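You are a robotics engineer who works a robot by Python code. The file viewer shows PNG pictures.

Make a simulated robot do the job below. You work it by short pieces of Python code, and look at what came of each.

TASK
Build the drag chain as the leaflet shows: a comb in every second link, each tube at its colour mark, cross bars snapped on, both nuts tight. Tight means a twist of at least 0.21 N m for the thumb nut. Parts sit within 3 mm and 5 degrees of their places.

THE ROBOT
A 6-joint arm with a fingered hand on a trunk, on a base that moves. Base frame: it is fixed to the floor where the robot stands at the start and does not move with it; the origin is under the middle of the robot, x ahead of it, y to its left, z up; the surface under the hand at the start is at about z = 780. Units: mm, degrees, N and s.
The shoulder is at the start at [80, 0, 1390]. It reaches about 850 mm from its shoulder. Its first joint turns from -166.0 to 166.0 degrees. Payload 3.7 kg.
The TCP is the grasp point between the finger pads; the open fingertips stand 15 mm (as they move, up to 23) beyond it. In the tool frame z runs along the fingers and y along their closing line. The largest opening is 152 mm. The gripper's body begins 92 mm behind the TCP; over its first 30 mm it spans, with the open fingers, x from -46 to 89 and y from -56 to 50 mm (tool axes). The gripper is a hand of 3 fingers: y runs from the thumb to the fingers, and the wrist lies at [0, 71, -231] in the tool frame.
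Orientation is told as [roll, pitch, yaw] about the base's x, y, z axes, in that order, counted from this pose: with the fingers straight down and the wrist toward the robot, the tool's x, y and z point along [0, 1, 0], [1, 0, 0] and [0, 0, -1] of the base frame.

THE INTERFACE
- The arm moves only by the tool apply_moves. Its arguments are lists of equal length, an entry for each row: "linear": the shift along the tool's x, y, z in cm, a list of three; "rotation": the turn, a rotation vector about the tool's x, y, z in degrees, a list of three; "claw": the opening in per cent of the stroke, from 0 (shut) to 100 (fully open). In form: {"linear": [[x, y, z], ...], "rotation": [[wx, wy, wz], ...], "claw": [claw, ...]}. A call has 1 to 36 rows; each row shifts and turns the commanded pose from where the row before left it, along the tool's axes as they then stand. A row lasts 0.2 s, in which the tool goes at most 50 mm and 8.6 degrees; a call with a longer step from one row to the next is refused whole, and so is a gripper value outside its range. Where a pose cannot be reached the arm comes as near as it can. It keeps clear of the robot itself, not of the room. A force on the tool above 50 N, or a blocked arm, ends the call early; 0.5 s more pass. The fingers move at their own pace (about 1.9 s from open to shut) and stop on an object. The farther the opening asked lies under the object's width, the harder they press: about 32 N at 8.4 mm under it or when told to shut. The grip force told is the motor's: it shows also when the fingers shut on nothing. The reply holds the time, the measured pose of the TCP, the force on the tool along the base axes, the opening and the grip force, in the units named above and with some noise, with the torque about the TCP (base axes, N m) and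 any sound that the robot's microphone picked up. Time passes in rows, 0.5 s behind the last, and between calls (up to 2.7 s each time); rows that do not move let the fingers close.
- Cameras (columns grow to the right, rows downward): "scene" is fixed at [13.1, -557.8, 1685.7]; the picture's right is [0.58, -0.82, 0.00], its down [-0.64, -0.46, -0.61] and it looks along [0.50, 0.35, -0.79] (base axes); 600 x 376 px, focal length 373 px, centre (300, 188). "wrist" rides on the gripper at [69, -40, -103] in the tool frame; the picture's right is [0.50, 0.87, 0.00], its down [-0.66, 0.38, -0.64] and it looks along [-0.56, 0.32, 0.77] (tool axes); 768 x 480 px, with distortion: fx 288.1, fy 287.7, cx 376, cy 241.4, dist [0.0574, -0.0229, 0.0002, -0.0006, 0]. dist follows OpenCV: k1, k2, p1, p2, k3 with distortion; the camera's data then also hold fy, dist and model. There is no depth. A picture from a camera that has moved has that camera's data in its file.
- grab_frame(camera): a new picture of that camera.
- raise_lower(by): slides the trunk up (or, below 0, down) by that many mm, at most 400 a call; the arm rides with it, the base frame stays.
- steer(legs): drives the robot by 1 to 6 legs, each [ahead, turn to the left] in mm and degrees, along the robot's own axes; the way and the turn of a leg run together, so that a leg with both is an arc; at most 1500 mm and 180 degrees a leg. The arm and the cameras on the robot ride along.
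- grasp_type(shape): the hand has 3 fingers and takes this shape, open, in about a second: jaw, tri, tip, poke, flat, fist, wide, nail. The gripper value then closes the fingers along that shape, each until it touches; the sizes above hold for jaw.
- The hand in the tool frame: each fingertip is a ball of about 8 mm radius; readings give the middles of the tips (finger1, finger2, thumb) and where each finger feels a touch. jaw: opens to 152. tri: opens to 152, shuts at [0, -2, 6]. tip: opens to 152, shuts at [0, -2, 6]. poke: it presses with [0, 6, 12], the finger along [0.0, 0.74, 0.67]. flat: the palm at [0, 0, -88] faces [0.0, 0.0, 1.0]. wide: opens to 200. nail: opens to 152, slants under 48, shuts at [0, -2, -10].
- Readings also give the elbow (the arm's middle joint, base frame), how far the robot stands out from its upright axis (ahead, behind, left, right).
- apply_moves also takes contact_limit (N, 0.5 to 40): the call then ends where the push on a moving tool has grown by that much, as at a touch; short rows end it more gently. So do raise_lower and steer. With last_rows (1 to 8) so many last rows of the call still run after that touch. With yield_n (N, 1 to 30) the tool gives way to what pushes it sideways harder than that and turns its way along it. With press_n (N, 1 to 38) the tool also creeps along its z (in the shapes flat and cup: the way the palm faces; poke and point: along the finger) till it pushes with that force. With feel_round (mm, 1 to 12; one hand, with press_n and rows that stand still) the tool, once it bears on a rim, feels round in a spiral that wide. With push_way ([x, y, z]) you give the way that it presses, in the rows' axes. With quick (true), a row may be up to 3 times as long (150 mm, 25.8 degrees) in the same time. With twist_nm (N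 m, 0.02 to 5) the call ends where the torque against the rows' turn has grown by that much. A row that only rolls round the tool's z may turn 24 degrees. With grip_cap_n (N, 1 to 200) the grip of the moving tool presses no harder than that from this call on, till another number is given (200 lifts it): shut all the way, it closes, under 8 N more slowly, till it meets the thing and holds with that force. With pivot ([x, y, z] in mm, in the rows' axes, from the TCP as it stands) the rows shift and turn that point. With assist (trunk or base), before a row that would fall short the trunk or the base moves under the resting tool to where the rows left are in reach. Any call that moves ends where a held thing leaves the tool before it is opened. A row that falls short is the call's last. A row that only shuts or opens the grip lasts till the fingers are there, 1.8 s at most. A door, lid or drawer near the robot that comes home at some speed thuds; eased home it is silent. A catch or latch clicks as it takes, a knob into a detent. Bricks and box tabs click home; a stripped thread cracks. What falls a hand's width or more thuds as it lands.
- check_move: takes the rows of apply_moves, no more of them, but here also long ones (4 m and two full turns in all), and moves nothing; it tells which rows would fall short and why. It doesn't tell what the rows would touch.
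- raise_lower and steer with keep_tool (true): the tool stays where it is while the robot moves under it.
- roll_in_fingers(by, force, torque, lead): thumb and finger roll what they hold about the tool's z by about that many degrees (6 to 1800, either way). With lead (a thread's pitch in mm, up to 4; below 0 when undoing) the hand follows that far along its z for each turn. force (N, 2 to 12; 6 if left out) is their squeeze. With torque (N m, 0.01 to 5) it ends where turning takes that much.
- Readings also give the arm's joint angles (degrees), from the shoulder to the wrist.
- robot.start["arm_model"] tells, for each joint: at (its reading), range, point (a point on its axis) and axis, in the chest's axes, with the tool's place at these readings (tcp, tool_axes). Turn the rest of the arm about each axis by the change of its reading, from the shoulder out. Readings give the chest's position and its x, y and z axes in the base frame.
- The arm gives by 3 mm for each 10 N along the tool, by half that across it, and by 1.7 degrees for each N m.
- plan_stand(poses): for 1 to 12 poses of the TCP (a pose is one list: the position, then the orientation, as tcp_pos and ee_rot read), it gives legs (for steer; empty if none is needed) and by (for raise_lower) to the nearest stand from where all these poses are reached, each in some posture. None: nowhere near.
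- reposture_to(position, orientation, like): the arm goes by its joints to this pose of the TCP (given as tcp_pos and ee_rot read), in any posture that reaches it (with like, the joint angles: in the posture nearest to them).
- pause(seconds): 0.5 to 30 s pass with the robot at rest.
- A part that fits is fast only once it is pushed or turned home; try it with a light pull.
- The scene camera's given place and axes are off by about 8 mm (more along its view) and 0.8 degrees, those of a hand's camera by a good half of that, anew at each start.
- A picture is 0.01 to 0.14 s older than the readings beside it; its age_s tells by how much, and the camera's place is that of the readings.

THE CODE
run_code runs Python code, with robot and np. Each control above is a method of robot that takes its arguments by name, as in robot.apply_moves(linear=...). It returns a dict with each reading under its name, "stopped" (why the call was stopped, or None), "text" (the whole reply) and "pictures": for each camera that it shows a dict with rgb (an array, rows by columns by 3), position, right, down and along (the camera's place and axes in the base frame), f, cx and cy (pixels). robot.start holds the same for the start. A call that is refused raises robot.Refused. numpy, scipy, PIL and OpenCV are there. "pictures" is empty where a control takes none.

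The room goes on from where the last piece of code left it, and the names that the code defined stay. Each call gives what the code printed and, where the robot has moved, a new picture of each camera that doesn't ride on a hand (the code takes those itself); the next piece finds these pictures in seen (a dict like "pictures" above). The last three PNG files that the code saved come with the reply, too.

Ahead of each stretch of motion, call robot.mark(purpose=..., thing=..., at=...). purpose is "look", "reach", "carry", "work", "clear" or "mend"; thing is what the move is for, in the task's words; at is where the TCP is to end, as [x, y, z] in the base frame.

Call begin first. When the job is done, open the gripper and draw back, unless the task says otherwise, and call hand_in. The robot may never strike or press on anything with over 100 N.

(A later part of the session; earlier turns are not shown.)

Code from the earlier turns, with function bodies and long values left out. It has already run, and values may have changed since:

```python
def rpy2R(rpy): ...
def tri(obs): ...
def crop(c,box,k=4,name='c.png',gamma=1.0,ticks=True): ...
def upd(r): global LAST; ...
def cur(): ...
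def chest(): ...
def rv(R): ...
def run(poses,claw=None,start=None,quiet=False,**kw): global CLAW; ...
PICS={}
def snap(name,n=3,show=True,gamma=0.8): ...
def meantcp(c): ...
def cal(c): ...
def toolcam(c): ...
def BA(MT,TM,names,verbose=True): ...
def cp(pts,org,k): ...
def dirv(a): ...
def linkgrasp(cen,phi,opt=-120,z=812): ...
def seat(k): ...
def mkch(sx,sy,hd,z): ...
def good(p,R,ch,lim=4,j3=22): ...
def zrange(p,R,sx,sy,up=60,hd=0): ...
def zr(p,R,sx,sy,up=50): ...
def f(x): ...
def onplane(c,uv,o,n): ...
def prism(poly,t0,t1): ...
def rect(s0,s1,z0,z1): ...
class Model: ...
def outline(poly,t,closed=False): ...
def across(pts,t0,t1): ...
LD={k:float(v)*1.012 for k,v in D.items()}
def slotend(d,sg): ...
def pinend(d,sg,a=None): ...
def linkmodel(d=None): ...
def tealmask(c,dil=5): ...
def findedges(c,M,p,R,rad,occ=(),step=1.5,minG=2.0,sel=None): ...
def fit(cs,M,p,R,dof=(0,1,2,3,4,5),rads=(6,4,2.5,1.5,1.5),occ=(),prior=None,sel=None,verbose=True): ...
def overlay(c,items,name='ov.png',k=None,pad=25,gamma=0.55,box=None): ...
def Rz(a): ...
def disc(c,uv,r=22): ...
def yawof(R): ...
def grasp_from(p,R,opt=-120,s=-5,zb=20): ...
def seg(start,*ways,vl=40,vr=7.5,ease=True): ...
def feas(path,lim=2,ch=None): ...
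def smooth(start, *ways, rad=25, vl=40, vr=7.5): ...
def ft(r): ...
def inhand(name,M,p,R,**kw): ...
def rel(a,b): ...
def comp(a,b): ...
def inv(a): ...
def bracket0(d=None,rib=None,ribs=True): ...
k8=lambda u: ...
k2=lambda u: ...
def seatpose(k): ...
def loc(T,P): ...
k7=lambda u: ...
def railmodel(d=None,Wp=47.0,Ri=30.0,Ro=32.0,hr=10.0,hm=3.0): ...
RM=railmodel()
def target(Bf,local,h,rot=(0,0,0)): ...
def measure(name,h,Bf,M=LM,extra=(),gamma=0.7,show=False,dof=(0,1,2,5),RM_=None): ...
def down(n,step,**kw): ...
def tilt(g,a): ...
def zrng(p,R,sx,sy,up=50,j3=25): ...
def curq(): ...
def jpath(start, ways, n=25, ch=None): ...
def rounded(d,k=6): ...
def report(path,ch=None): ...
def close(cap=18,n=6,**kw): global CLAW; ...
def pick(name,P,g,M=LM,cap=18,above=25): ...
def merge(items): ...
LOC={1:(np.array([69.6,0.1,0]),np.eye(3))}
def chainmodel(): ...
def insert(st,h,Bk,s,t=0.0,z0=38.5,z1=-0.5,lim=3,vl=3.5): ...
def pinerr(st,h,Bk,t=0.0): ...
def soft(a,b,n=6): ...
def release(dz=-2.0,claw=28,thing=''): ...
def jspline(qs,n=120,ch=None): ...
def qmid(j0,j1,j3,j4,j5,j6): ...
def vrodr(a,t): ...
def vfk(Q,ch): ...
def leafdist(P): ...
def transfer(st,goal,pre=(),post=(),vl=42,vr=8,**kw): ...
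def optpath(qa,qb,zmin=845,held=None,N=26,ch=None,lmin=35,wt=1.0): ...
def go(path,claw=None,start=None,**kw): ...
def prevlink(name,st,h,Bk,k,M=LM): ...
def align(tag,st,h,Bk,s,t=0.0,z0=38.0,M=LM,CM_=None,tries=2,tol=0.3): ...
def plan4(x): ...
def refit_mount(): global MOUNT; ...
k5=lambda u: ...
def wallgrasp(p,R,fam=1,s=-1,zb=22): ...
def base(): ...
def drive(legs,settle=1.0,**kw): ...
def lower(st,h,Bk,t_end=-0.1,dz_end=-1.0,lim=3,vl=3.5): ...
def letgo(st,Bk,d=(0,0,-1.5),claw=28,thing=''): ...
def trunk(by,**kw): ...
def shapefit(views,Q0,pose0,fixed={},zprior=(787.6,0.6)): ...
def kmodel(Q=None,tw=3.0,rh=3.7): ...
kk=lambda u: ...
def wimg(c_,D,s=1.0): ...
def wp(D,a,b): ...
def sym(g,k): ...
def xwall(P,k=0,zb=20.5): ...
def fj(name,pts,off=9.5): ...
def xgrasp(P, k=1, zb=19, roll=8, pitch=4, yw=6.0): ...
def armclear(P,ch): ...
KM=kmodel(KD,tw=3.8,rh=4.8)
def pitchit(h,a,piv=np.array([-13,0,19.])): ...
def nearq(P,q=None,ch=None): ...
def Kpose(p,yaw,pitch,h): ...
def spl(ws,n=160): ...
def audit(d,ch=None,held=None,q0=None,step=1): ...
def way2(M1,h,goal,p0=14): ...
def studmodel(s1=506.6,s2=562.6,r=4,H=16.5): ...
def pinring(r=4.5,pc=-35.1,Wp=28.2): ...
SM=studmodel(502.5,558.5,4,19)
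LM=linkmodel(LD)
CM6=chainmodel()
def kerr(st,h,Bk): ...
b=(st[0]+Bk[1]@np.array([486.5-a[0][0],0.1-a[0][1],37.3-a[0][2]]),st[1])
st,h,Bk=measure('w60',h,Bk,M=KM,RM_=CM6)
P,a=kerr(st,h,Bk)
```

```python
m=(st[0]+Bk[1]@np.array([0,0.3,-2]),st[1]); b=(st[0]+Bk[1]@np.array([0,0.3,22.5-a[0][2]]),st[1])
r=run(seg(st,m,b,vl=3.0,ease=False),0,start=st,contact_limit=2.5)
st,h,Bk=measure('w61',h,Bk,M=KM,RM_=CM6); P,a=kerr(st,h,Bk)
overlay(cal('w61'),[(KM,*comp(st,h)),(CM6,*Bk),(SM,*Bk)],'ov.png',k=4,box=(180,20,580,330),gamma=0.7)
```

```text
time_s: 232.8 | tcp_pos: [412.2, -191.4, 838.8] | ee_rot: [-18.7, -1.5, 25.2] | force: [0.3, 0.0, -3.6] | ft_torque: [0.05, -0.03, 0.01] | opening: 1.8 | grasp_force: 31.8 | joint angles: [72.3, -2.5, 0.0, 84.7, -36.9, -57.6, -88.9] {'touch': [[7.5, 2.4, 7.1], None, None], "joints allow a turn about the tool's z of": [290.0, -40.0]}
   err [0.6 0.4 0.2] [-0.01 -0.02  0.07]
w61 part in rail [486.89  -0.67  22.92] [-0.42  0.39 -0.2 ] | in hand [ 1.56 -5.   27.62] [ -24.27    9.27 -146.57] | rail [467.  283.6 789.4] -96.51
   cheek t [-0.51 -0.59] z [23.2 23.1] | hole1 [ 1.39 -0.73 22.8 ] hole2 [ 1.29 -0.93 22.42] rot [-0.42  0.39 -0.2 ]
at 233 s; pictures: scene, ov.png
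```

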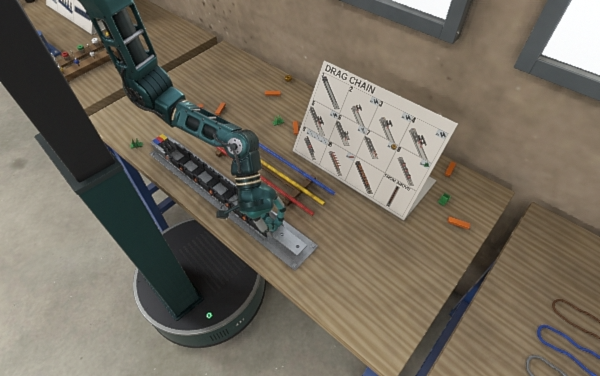

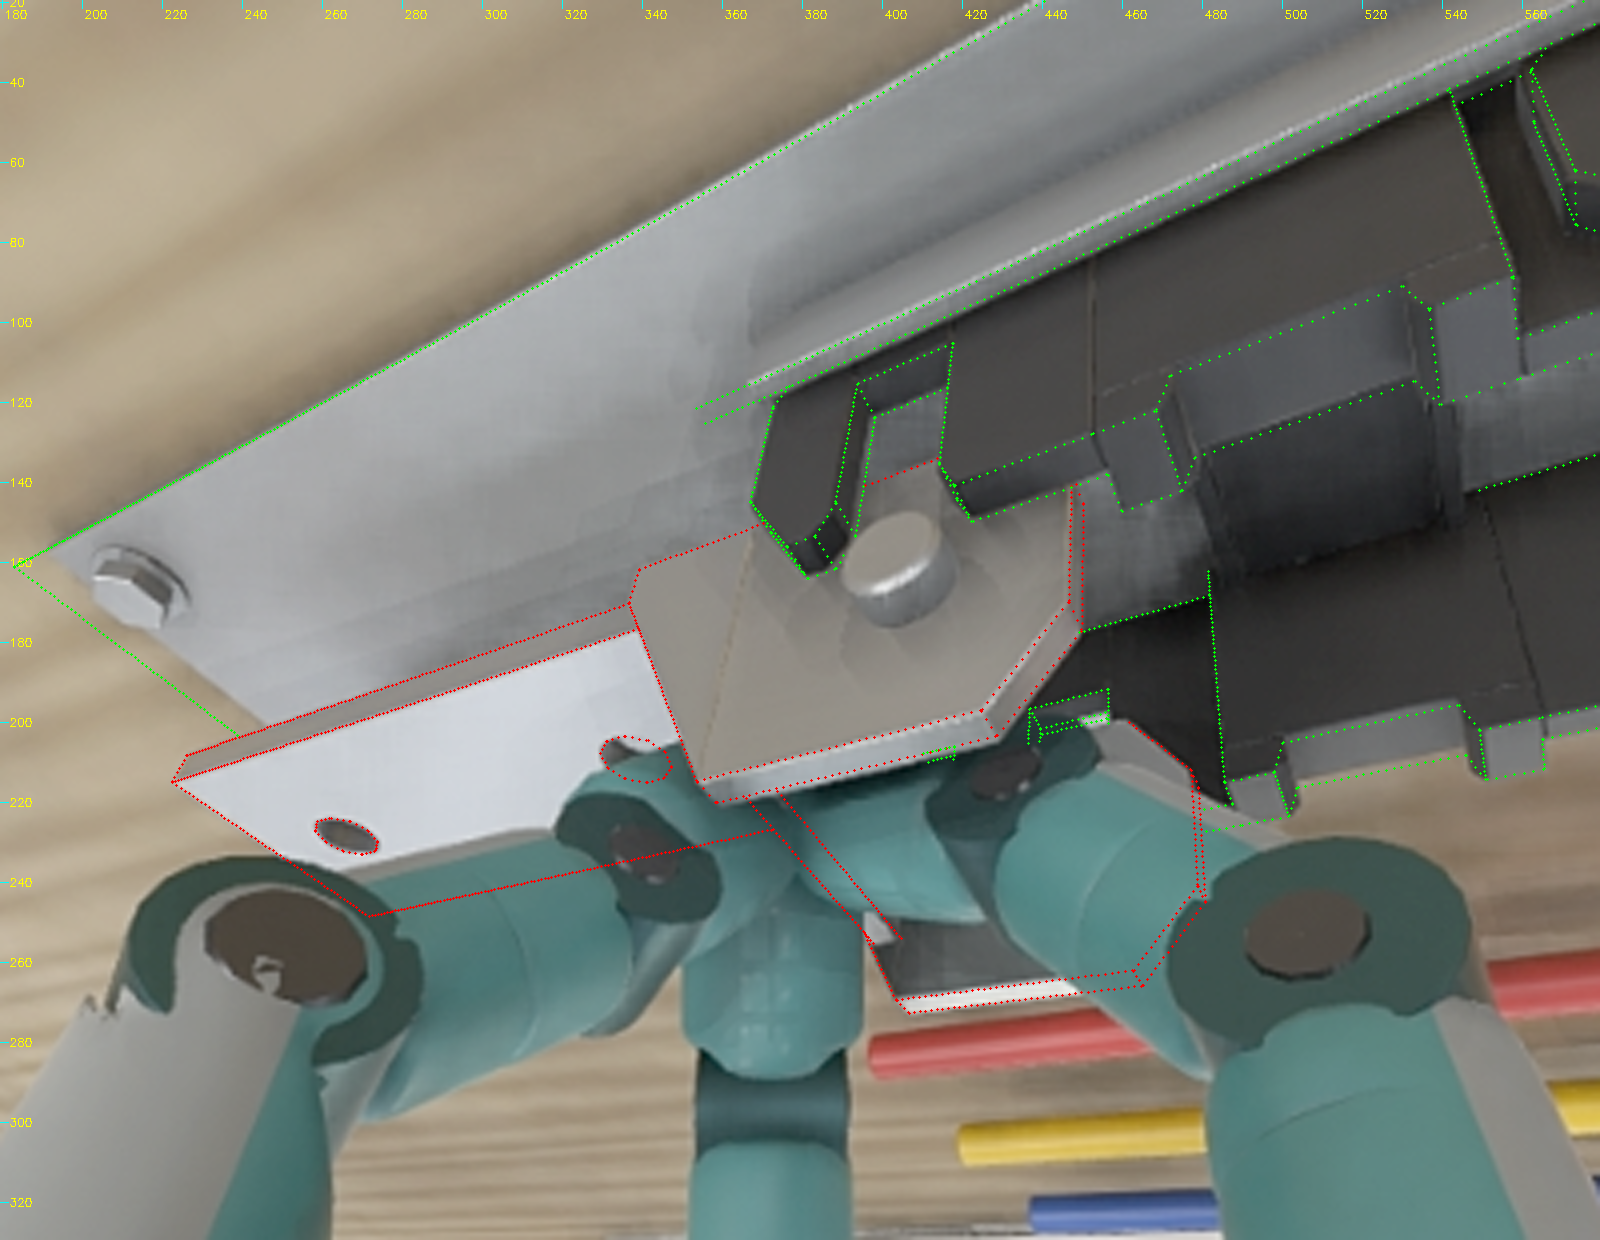

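```python
m=(st[0]+Bk[1]@np.array([-0.3,0.7,-2.5]),st[1]); m2=(st[0]+Bk[1]@np.array([-0.7,0.7,18-a[0][2]]),st[1]); b=(st[0]+Bk[1]@np.array([-0.7,0.7,9-a[0][2]]),st[1])
r=run(seg(st,m,m2,b,vl=2.0,ease=False),0,start=st,contact_limit=3.5)
snap('w62',4,show=False); st=meantcp(PICS['w62']); c=cal('w62')
h=inhand('w62',KM,*h,rads=(5,3,2,1.5),occ=[(LM,*rel(st,comp(Bk,LOC[6])))]); Lw=comp(st,h)
L6=fit(c,LM,*comp(Bk,LOC[6]),dof=(0,1,5),rads=(7,5,3,2,1.5),occ=[(KM,*Lw),(RM,*Bk)],prior=[3,1.5,1,1,1,0.7]); print('link 6',rel(Bk,L6)[0].round(2))
P,a=kerr(st,h,Bk)
overlay(c,[(KM,*Lw),(LM,*L6),(RM,*Bk)],'ov.png',k=4,box=(180,20,580,330),gamma=0.7)
```

```text
time_s: 234.7 | tcp_pos: [411.9, -191.8, 824.9] | ee_rot: [-18.9, -1.6, 25.2] | force: [-0.4, 0.3, -2.5] | ft_torque: [0.1, -0.01, 0.06] | opening: 2.0 | grasp_force: 32.1 | joint angles: [72.2, -1.9, 0.0, 80.7, -38.2, -54.8, -86.2] {'touch': [[7.2, 2.8, 7.4], None, None], "joints allow a turn about the tool's z of": [290.0, -40.0]}
   err [-0.7 -0.9 -0.3] [-0.13 -0.13  0.04]
fit n [273] of [279] rms 0.21 p [ 1.89 -5.15 28.05] rpy [ 167.62  -16.07 -146.76] sd [0.19 0.18 0.2  0.18 0.11 0.12]
fit n [285] of [331] rms 0.3 p [ 418.71 -132.2   789.39] rpy [  0.     0.   -96.41] sd [0.04 0.06 0.07]
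link 6 [418.6   -0.75   0.  ]
   cheek t [-0.36 -0.39] z [8.8 8.4] | hole1 [ 1.59 -0.44  7.89] hole2 [ 1.49 -0.52  7.06] rot [-0.71  0.84 -0.07]
at 235 s; pictures: scene, ov.png
```

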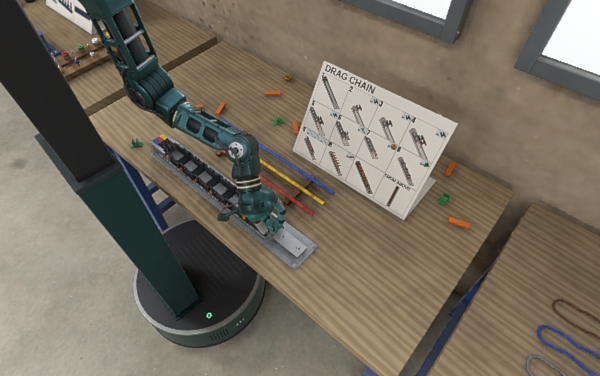

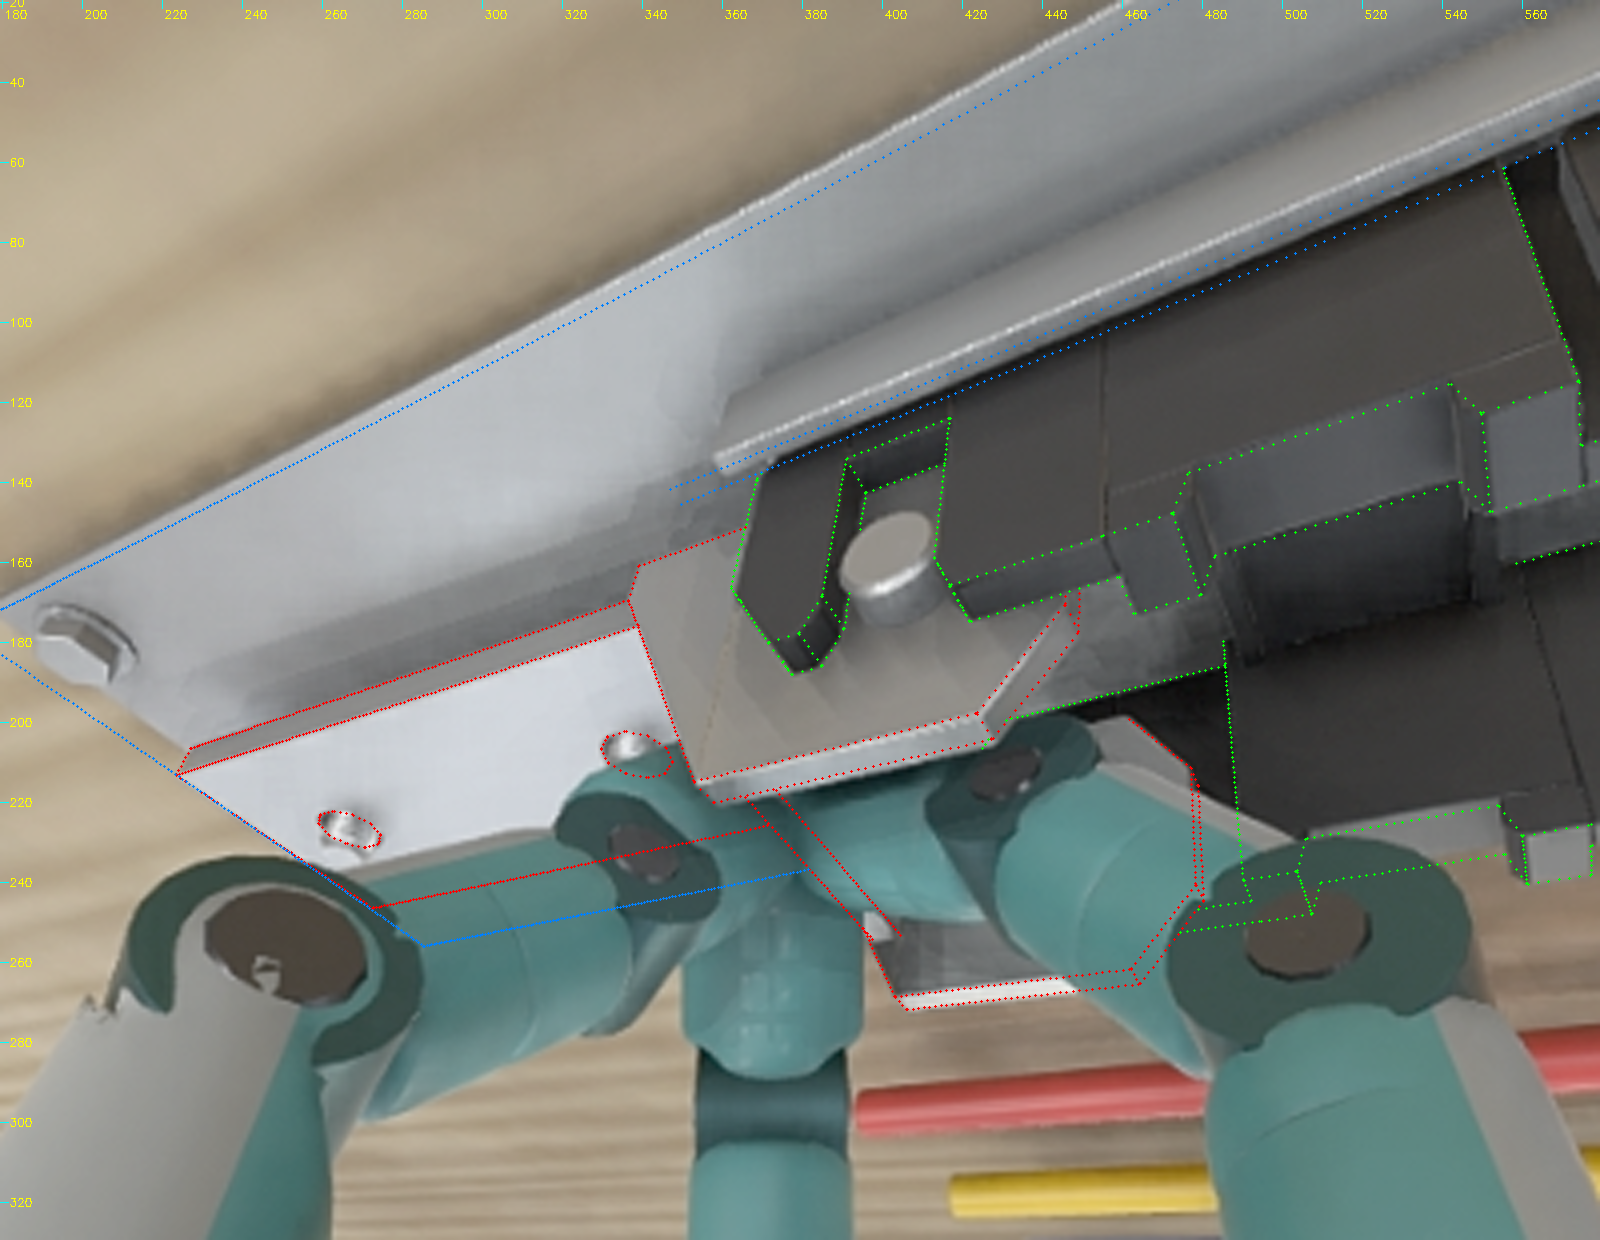

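```python
b=(st[0]+np.array([0,0,-11.5]),st[1])
r=run(seg(st,b,vl=2.5,ease=False),0,start=st,contact_limit=6)
snap('w63',4,show=False); st=meantcp(PICS['w63']); c=cal('w63')
h=inhand('w63',KM,*h,rads=(5,3,2,1.5),occ=[(LM,*rel(st,L6))]); Lw=comp(st,h)
L6=fit(c,LM,*L6,dof=(0,1,2,5),rads=(5,3,2,1.5),occ=[(KM,*Lw),(RM,*Bk)],prior=[3,3,3,1,1,0.7]); a=rel(L6,Lw); print('bracket in link 6',a[0].round(2),rv(a[1]).round(2))
overlay(c,[(KM,*Lw),(LM,*L6)],'ov.png',k=4,box=(180,20,580,330),gamma=0.7)
```

```text
time_s: 236.5 | tcp_pos: [413.6, -192.1, 817.7] | ee_rot: [-19.0, -1.7, 25.3] | force: [0.1, 0.6, -2.7] | ft_torque: [0.02, -0.07, 0.0] | opening: 2.2 | grasp_force: 32.4 | joint angles: [72.3, -1.6, 0.0, 78.5, -39.0, -53.2, -84.8] {'stopped': "stopped in row 5: the force on the tool changed by as much as was asked; the commanded pose now lies on the row's line, as far along as the tool got", 'touch': [[7.3, 1.2, 6.8], None, None], "joints allow a turn about the tool's z of": [290.0, -40.0], 'stopped in row 5': "the force on the tool changed by as much as was asked; the commanded pose now lies on the row's line, as far along as the tool got"}
   err [ 1.5 -0.3  4.4] [ 0.05 -0.06  0.11]
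fit n [222] of [257] rms 0.19 p [ 1.48 -5.17 28.24] rpy [ 168.3   -15.36 -146.61] sd [0.21 0.22 0.22 0.18 0.13 0.13]
fit n [295] of [341] rms 0.31 p [ 419.81 -132.11  790.4 ] rpy [  0.     0.   -96.38] sd [0.04 0.1  0.09 0.07]
bracket in link 6 [68.71  0.34 -0.09] [ 0.09  0.15 -0.41]
at 237 s; pictures: scene, ov.png
```

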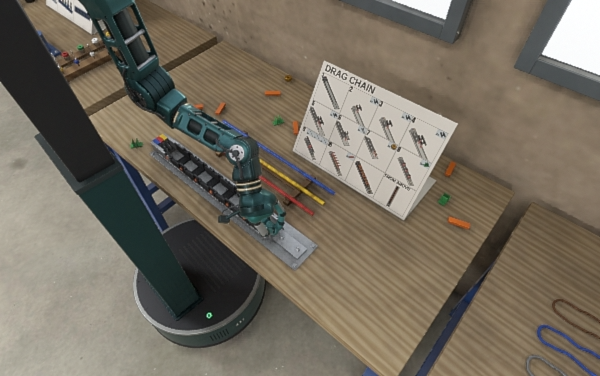

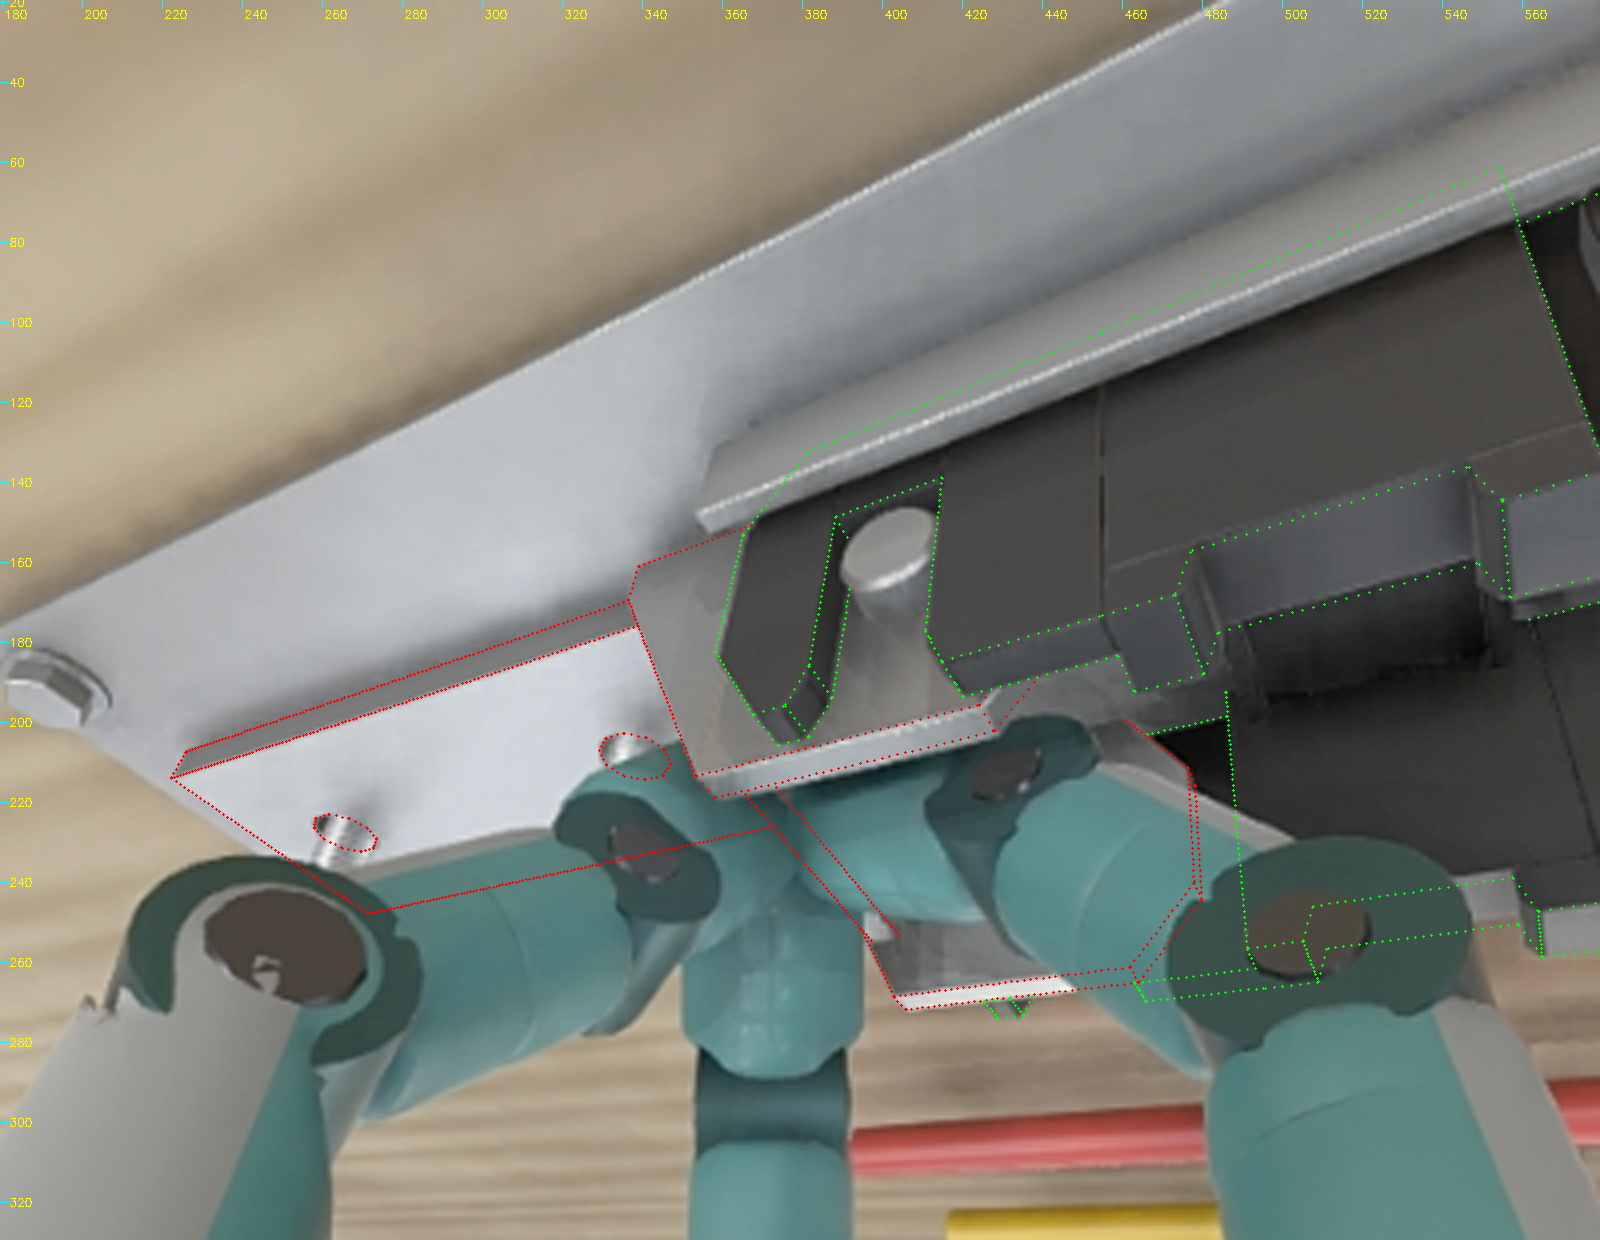

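```python
LOC[6]=(np.array([418.6,0.1,0]),np.eye(3)); KLOC=(np.array([487.3,0.2,0]),np.eye(3))
robot.mark(purpose='clear',thing='end bracket',at=(st[0]+[0,0,45]).round(1).tolist())
r=run([st],14,start=st,quiet=True); ft(r)
up=(st[0]+np.array([0,0,30.]),st[1])
r=run(soft(st,up,4),14,start=st)
snap('w64',3)
N1=np.array([603.,402,787.6])
Hn=(N1+[0,0,85],rpy2R([0,0,165]))
print(armclear(Hn,chest()),armclear((N1+[0,0,14],Hn[1]),chest()))
```

```text
tips [[17.3, 10.3, 6.0], [-16.6, 9.7, 6.0], [-1.0, -19.2, 5.6]] touch None grip 0.1 open 21.2
time_s: 240.0 | tcp_pos: [412.5, -190.5, 846.0] | ee_rot: [-19.1, -1.5, 25.2] | force: [0.2, -0.3, -0.2] | ft_torque: [0.02, -0.02, -0.01] | opening: 21.1 | grasp_force: 0.0 | joint angles: [72.2, -3.1, 0.0, 86.5, -36.4, -58.3, -89.4] {"joints allow a turn about the tool's z of": [290.0, -40.0]}
   err [-0.6  1.  -1.6] [-0.09  0.16 -0.07]
[([-75.0, -4.0, 0.0, 95.0, -39.0, -84.0, -100.0], 'wrist', [535.0, 420.0, 1103.0], 'leaf-axis', np.float64(491.0), 'leaf hand', np.float64(387.0), 'wall', np.float64(419.0))] [([-75.0, -1.0, 0.0, 76.0, -42.0, -71.0, -90.0], 'wrist', [535.0, 420.0, 1032.0], 'leaf-axis', np.float64(494.0), 'leaf hand', np.float64(373.0), 'wall', np.float64(419.0))]
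at 240 s; pictures: scene, w64.png
```

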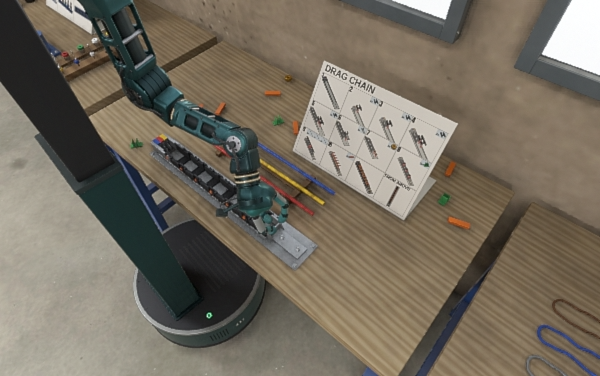

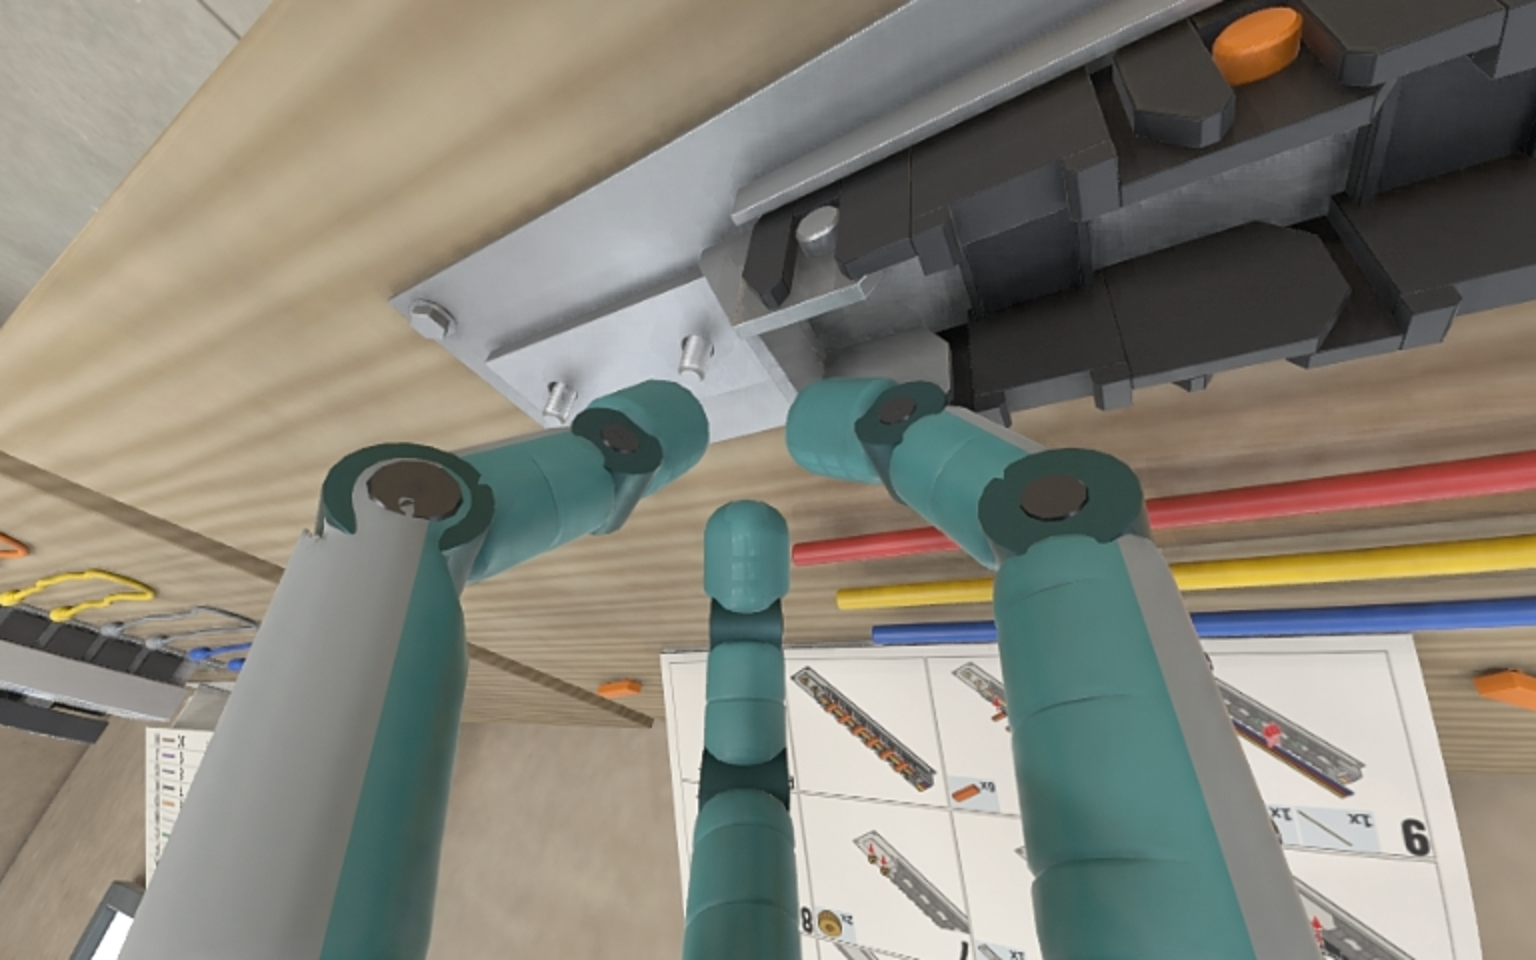

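```python
Hn=(N1+[0,0,62],rpy2R([0,0,135]))
robot.mark(purpose='reach',thing='thumb nut',at=(N1+[0,0,14]).round(1).tolist())
st=cur(); path=transfer(st,Hn,pre=[(st[0]+[5,5,22],st[1])],zmin=850)
r=go(path,list(np.linspace(14,100,len(path))),st)
r=upd(robot.grasp_type(shape='tip')); CLAW=100; print(r['text'])
snap('w65',4)
```

```text
low z [842, 854, 859, 862, 862, 862, 862, 859, 858, 857, 857, 858, 858, 856, 848] leaf 162.0 wall 413.0 elbow z 1131.0 tilt 19.0 q [ -75.  -19.   83.  -43. -106.  -94.] [ 71.   3. 110. -35. -63. -74.]
rows 18 feasible True
time_s: 244.1 | tcp_pos: [602.2, 400.9, 852.6] | ee_rot: [-0.4, 0.0, 135.2] | force: [0.7, 0.2, -0.1] | ft_torque: [0.0, -0.02, 0.0] | opening: 138.5 | grasp_force: 0.1 | joint angles: [-74.9, 2.1, 0.0, 84.5, -38.3, -98.4, -73.8] {"joints allow a turn about the tool's z of": [30.0, -90.0]}
   err [-0.8 -1.1  3. ] [ 0.28 -0.28  0.2 ]
time_s: 245.0
tcp_pos: [602.2, 400.5, 852.6]
ee_rot: [-0.3, -0.2, 135.2]
force: [0.1, 0.3, -1.0]
ft_torque: [-0.01, -0.03, 0.01]
opening: 152.1
grasp_force: 0.0
shape: tip
fingertips: [[73.2, 41.9, 6.5], [-72.7, 41.8, 6.3], [0.2, -84.3, 5.8]]
joint angles: [-74.8, 2.0, 0.0, 84.6, -38.2, -98.4, -73.9]
elbow: [430.8, 219.4, 1133.2]
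trunk travel left (down, up): [-834.0, 6.0]
robot x, y, heading: [333.1, 191.3, -11.8]
stands out: [304.0, 268.0, 353.0, 304.0]
chest position: [331.7, 191.9, 1473.6]
chest axes: [[0.9786, -0.2058, 0.0], [0.2058, 0.9786, -0.0001], [0.0, 0.0001, 1.0]]
at 245 s; pictures: scene, w65.png
```

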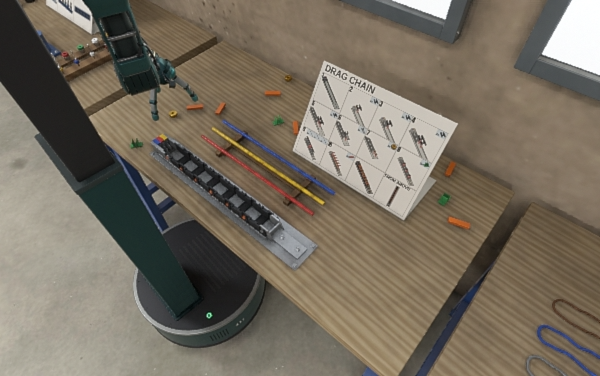

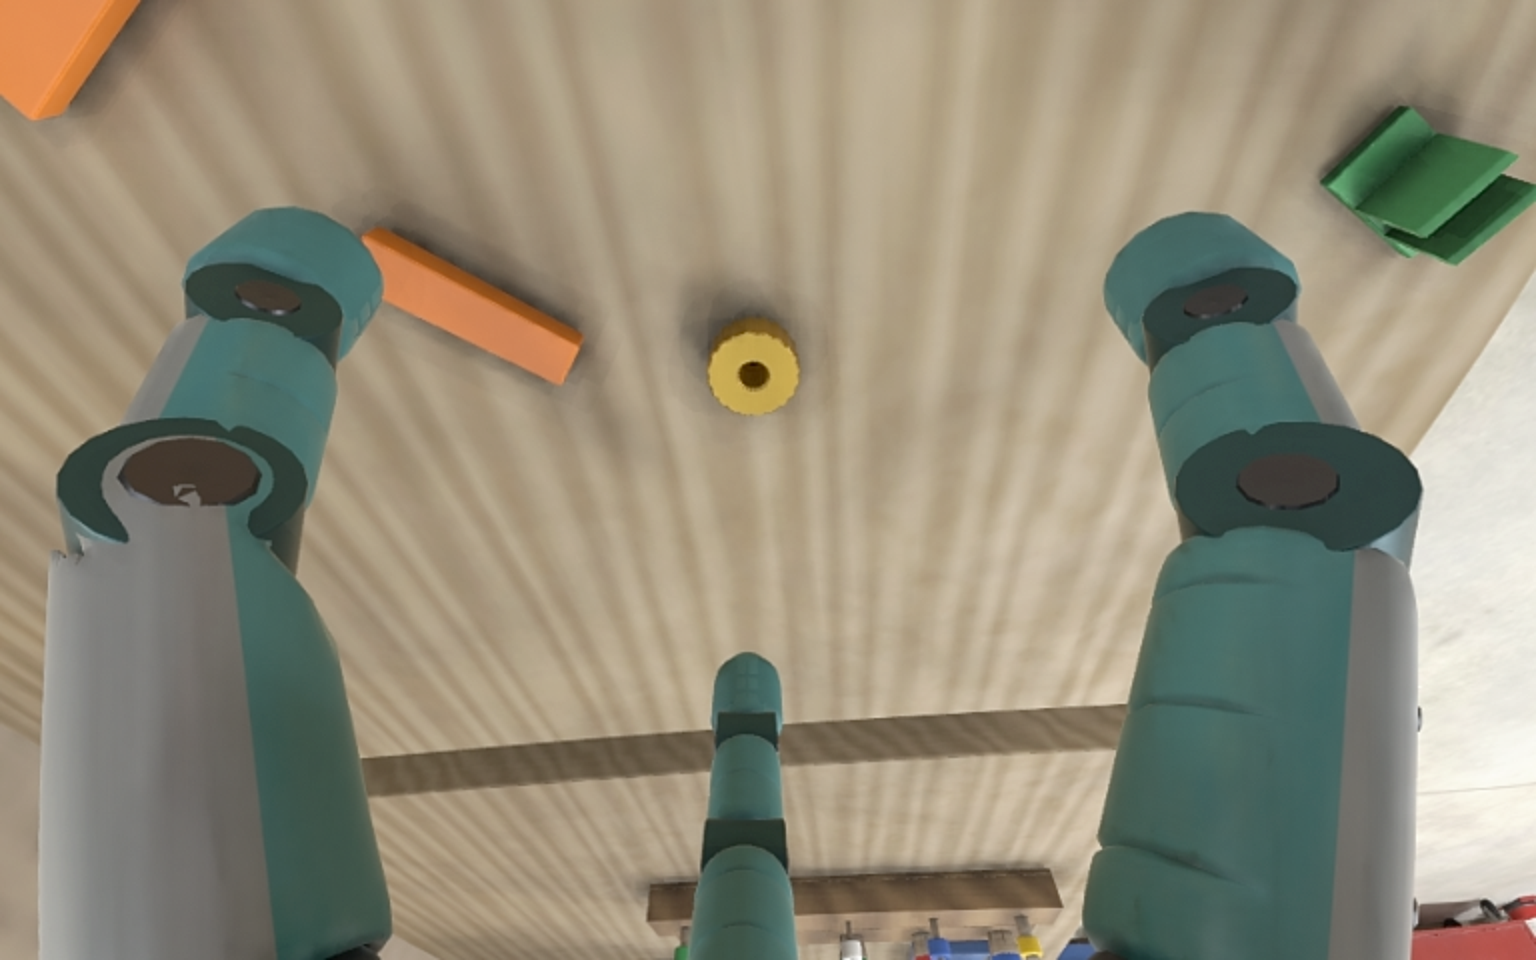

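```python
def nutmodel(r=13.7,H=11,rh=4.2,n=20):
    a=np.linspace(0,2*np.pi,n+1); top=[(r*np.cos(x),r*np.sin(x),H) for x in a]; bot=[(r*np.cos(x),r*np.sin(x),0) for x in a]
    a2=np.linspace(0,2*np.pi,9); hole=[(rh*np.cos(x)/0.96,rh*np.sin(x)/0.96,H) for x in a2]
    return Model([np.array(top[:-1]+bot[:-1])],list(zip(top[:-1],top[1:]))+list(zip(bot[:-1],bot[1:]))+list(zip(hole[:-1],hole[1:])))
crop(PICS['w65'],(340,145,415,220),12,'c.png',0.8)
crop(PICS['w47g'],(25,345,105,405),12,'c2.png',0.8)
crop(PICS['w47'],(688,120,768,190),12,'c3.png',0.8)
```

```text
at 245 s; pictures: c.png, c2.png, c3.png
```

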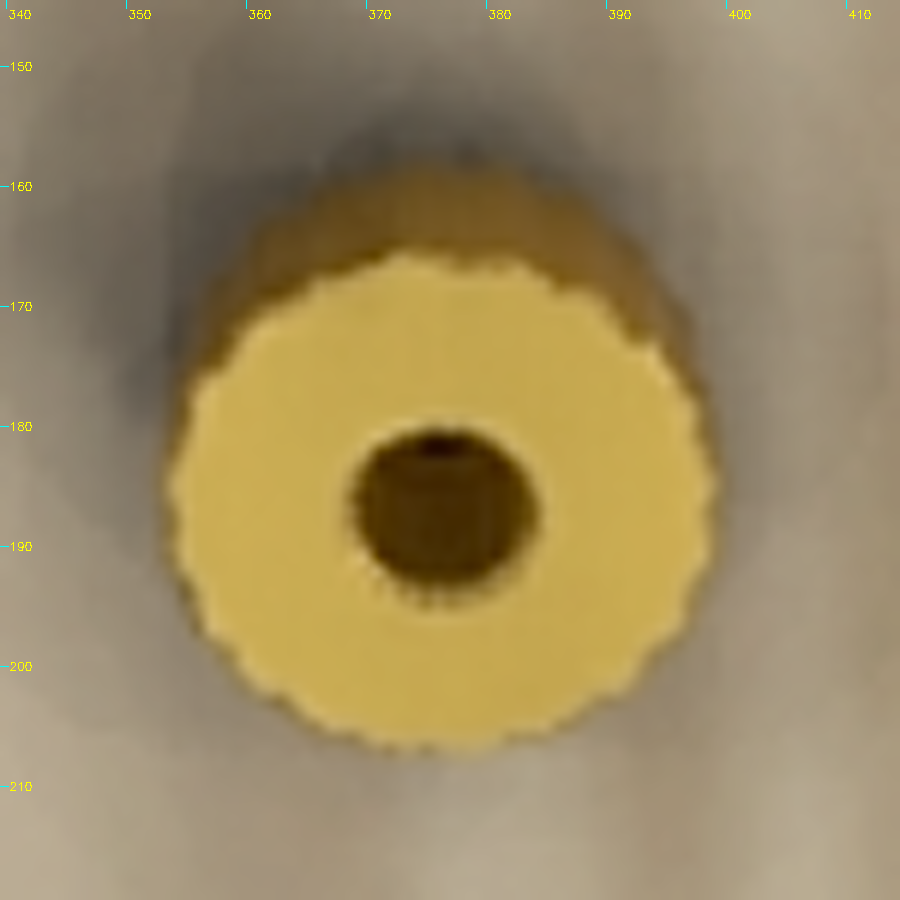

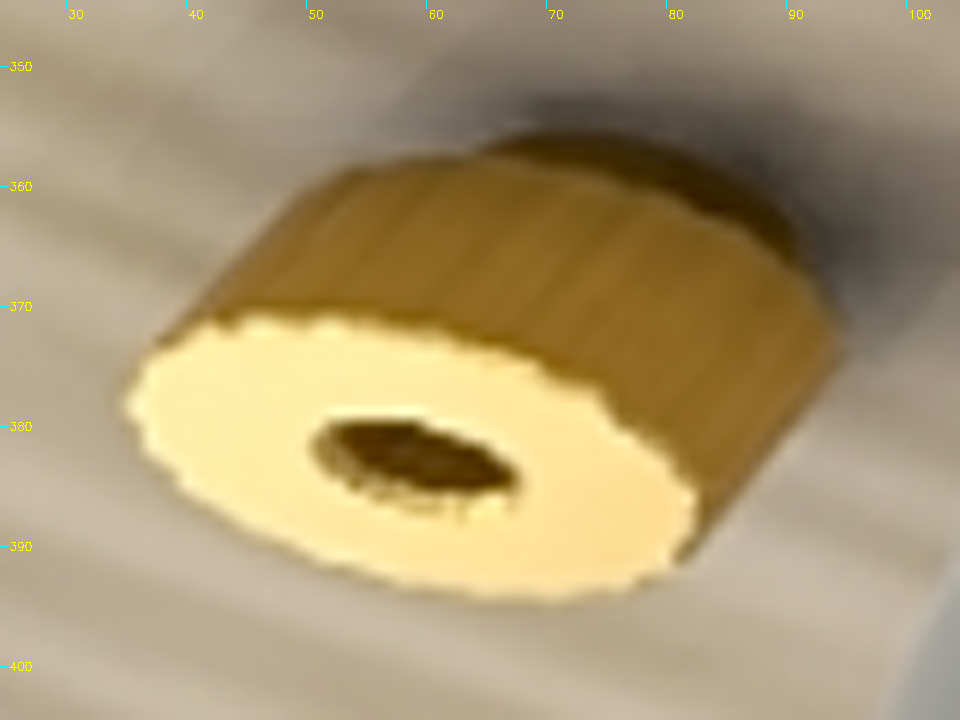

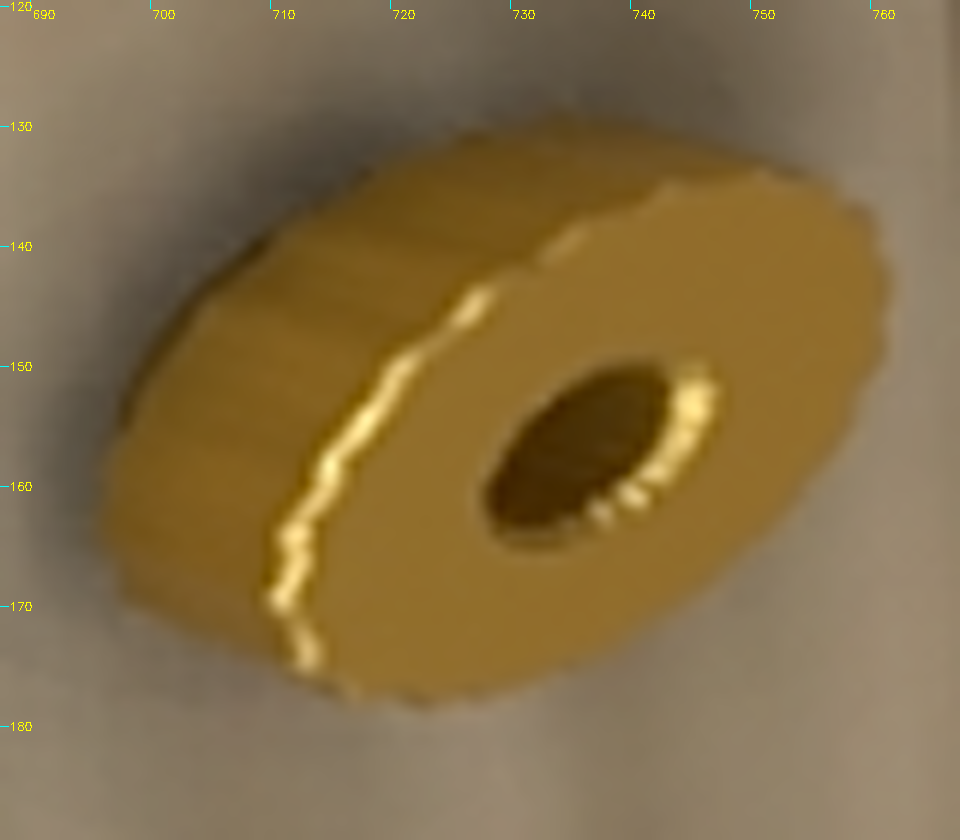

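```python
cA,cB=cal('w65'),cal('w47g')
uA=cp([(443,516)],(340,145),12)[0]; uB=cp([(414,463)],(25,345),12)[0]
X,e=tri([(cA,uA),(cB,uB)]); print(X,e)
Z=np.array([0,0,1.])
for z in (X[2]-2,X[2],X[2]+2):
    P=onplane(cA,cp([(165,500),(720,500),(443,255),(443,752)],(340,145),12),Z*z,Z); print(round(z,1),'dia',np.linalg.norm(P[0]-P[1]).round(2),np.linalg.norm(P[2]-P[3]).round(2),'centre',P.mean(0).round(1))
def zof(c,uv,ctr,r):
    # height at which the ray meets the near side of a cylinder about ctr
    p=onplane(c,np.atleast_2d(uv),Z*700,Z)[0]; o=c['position']; d=p-o; d/=np.linalg.norm(d)
    A=d[:2]@d[:2]; B=2*d[:2]@(o[:2]-ctr[:2]); C=(o[:2]-ctr[:2])@(o[:2]-ctr[:2])-r*r
    t=(-B-np.sqrt(B*B-4*A*C))/(2*A); return (o+t*d)[2]
print('head bottom',zof(cA,cp([(443,160)],(340,145),12)[0],X,13.6))
XB=onplane(cB,uB[None],Z*X[2],Z)[0]
print('head bottom B',zof(cB,cp([(640,185)],(25,345),12)[0],XB,13.6),'top B',zof(cB,cp([(480,342)],(25,345),12)[0],XB,13.6),[zof(cB,cp([(680,150)],(25,345),12)[0],XB,r_).round(1) for r_ in (8,9,10)])
```

```text
[602.02887652 404.03409459 802.33349672] [0.82, 0.82]
800.3 dia 27.46 27.72 centre [602.2 405.6 800.3]
802.3 dia 27.1 27.35 centre [601.9 404.6 802.3]
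804.3 dia 26.74 26.99 centre [601.6 403.5 804.3]
head bottom 793.8636617510195
head bottom B 791.953323529261 top B 801.8474988357704 [np.float64(786.7), np.float64(787.2), np.float64(787.8)]
at 245 s; pictures: none, as the robot has not moved
```

```python
def nutmodel(r=13.6,H=15,hb=5.5,rh=4.6,n=20):
    a=np.linspace(0,2*np.pi,n+1); top=[(r*np.cos(x),r*np.sin(x),H) for x in a]; bot=[(r*np.cos(x),r*np.sin(x),hb) for x in a]
    a2=np.linspace(0,2*np.pi,9); hole=[(rh*np.cos(x)/0.96,rh*np.sin(x)/0.96,H) for x in a2]
    return Model([np.array(top[:-1]+bot[:-1])],list(zip(top[:-1],top[1:]))+list(zip(bot[:-1],bot[1:]))+list(zip(hole[:-1],hole[1:])))
NM=nutmodel()
Np,_=fit(cA,NM,np.array([601.9,404.6,787.3]),np.eye(3),dof=(0,1,2),rads=(3,2,1.5),prior=[3,3,1.5,1,1,1])
st=meantcp(PICS['w65']); gN=(Np+[0,0,17.0],rpy2R([0,0,135]))
path=soft(st,(gN[0]+[0,0,18],gN[1]),6)
r=run(path,28,start=st); ft(r)
snap('w66',4,show=False); c=cal('w66'); Np,_=fit(c,NM,Np,np.eye(3),dof=(0,1,2),rads=(4,3,2,1.5),prior=[3,3,1.5,1,1,1])
overlay(c,[(NM,Np,np.eye(3))],'ov.png',k=6,pad=60,gamma=0.8)
```

```text
fit n [74] of [75] rms 0.26 p [602.04 405.25 786.49] rpy [0. 0. 0.] sd [0.22 0.56 1.04]
time_s: 246.7 | tcp_pos: [601.9, 406.1, 822.6] | ee_rot: [0.2, -0.2, 135.1] | force: [0.3, -0.1, -0.2] | ft_torque: [0.03, -0.01, 0.0] | opening: 65.6 | grasp_force: 0.1 | joint angles: [-74.9, 4.7, 0.0, 74.8, -37.5, -93.2, -69.7] {"joints allow a turn about the tool's z of": [260.0, -90.0]}
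   err [-0.1  0.8  1.1] [-0.    0.28  0.1 ]
  tips [[29.1, 16.8, 5.6], [-30.3, 18.5, 6.0], [-0.1, -46.3, 5.8]] touch None grip 0.1 open 65.6
fit n [74] of [74] rms 0.28 p [600.8  404.86 785.72] rpy [0. 0. 0.] sd [0.2  0.52 0.86]
at 247 s; pictures: scene, ov.png
```

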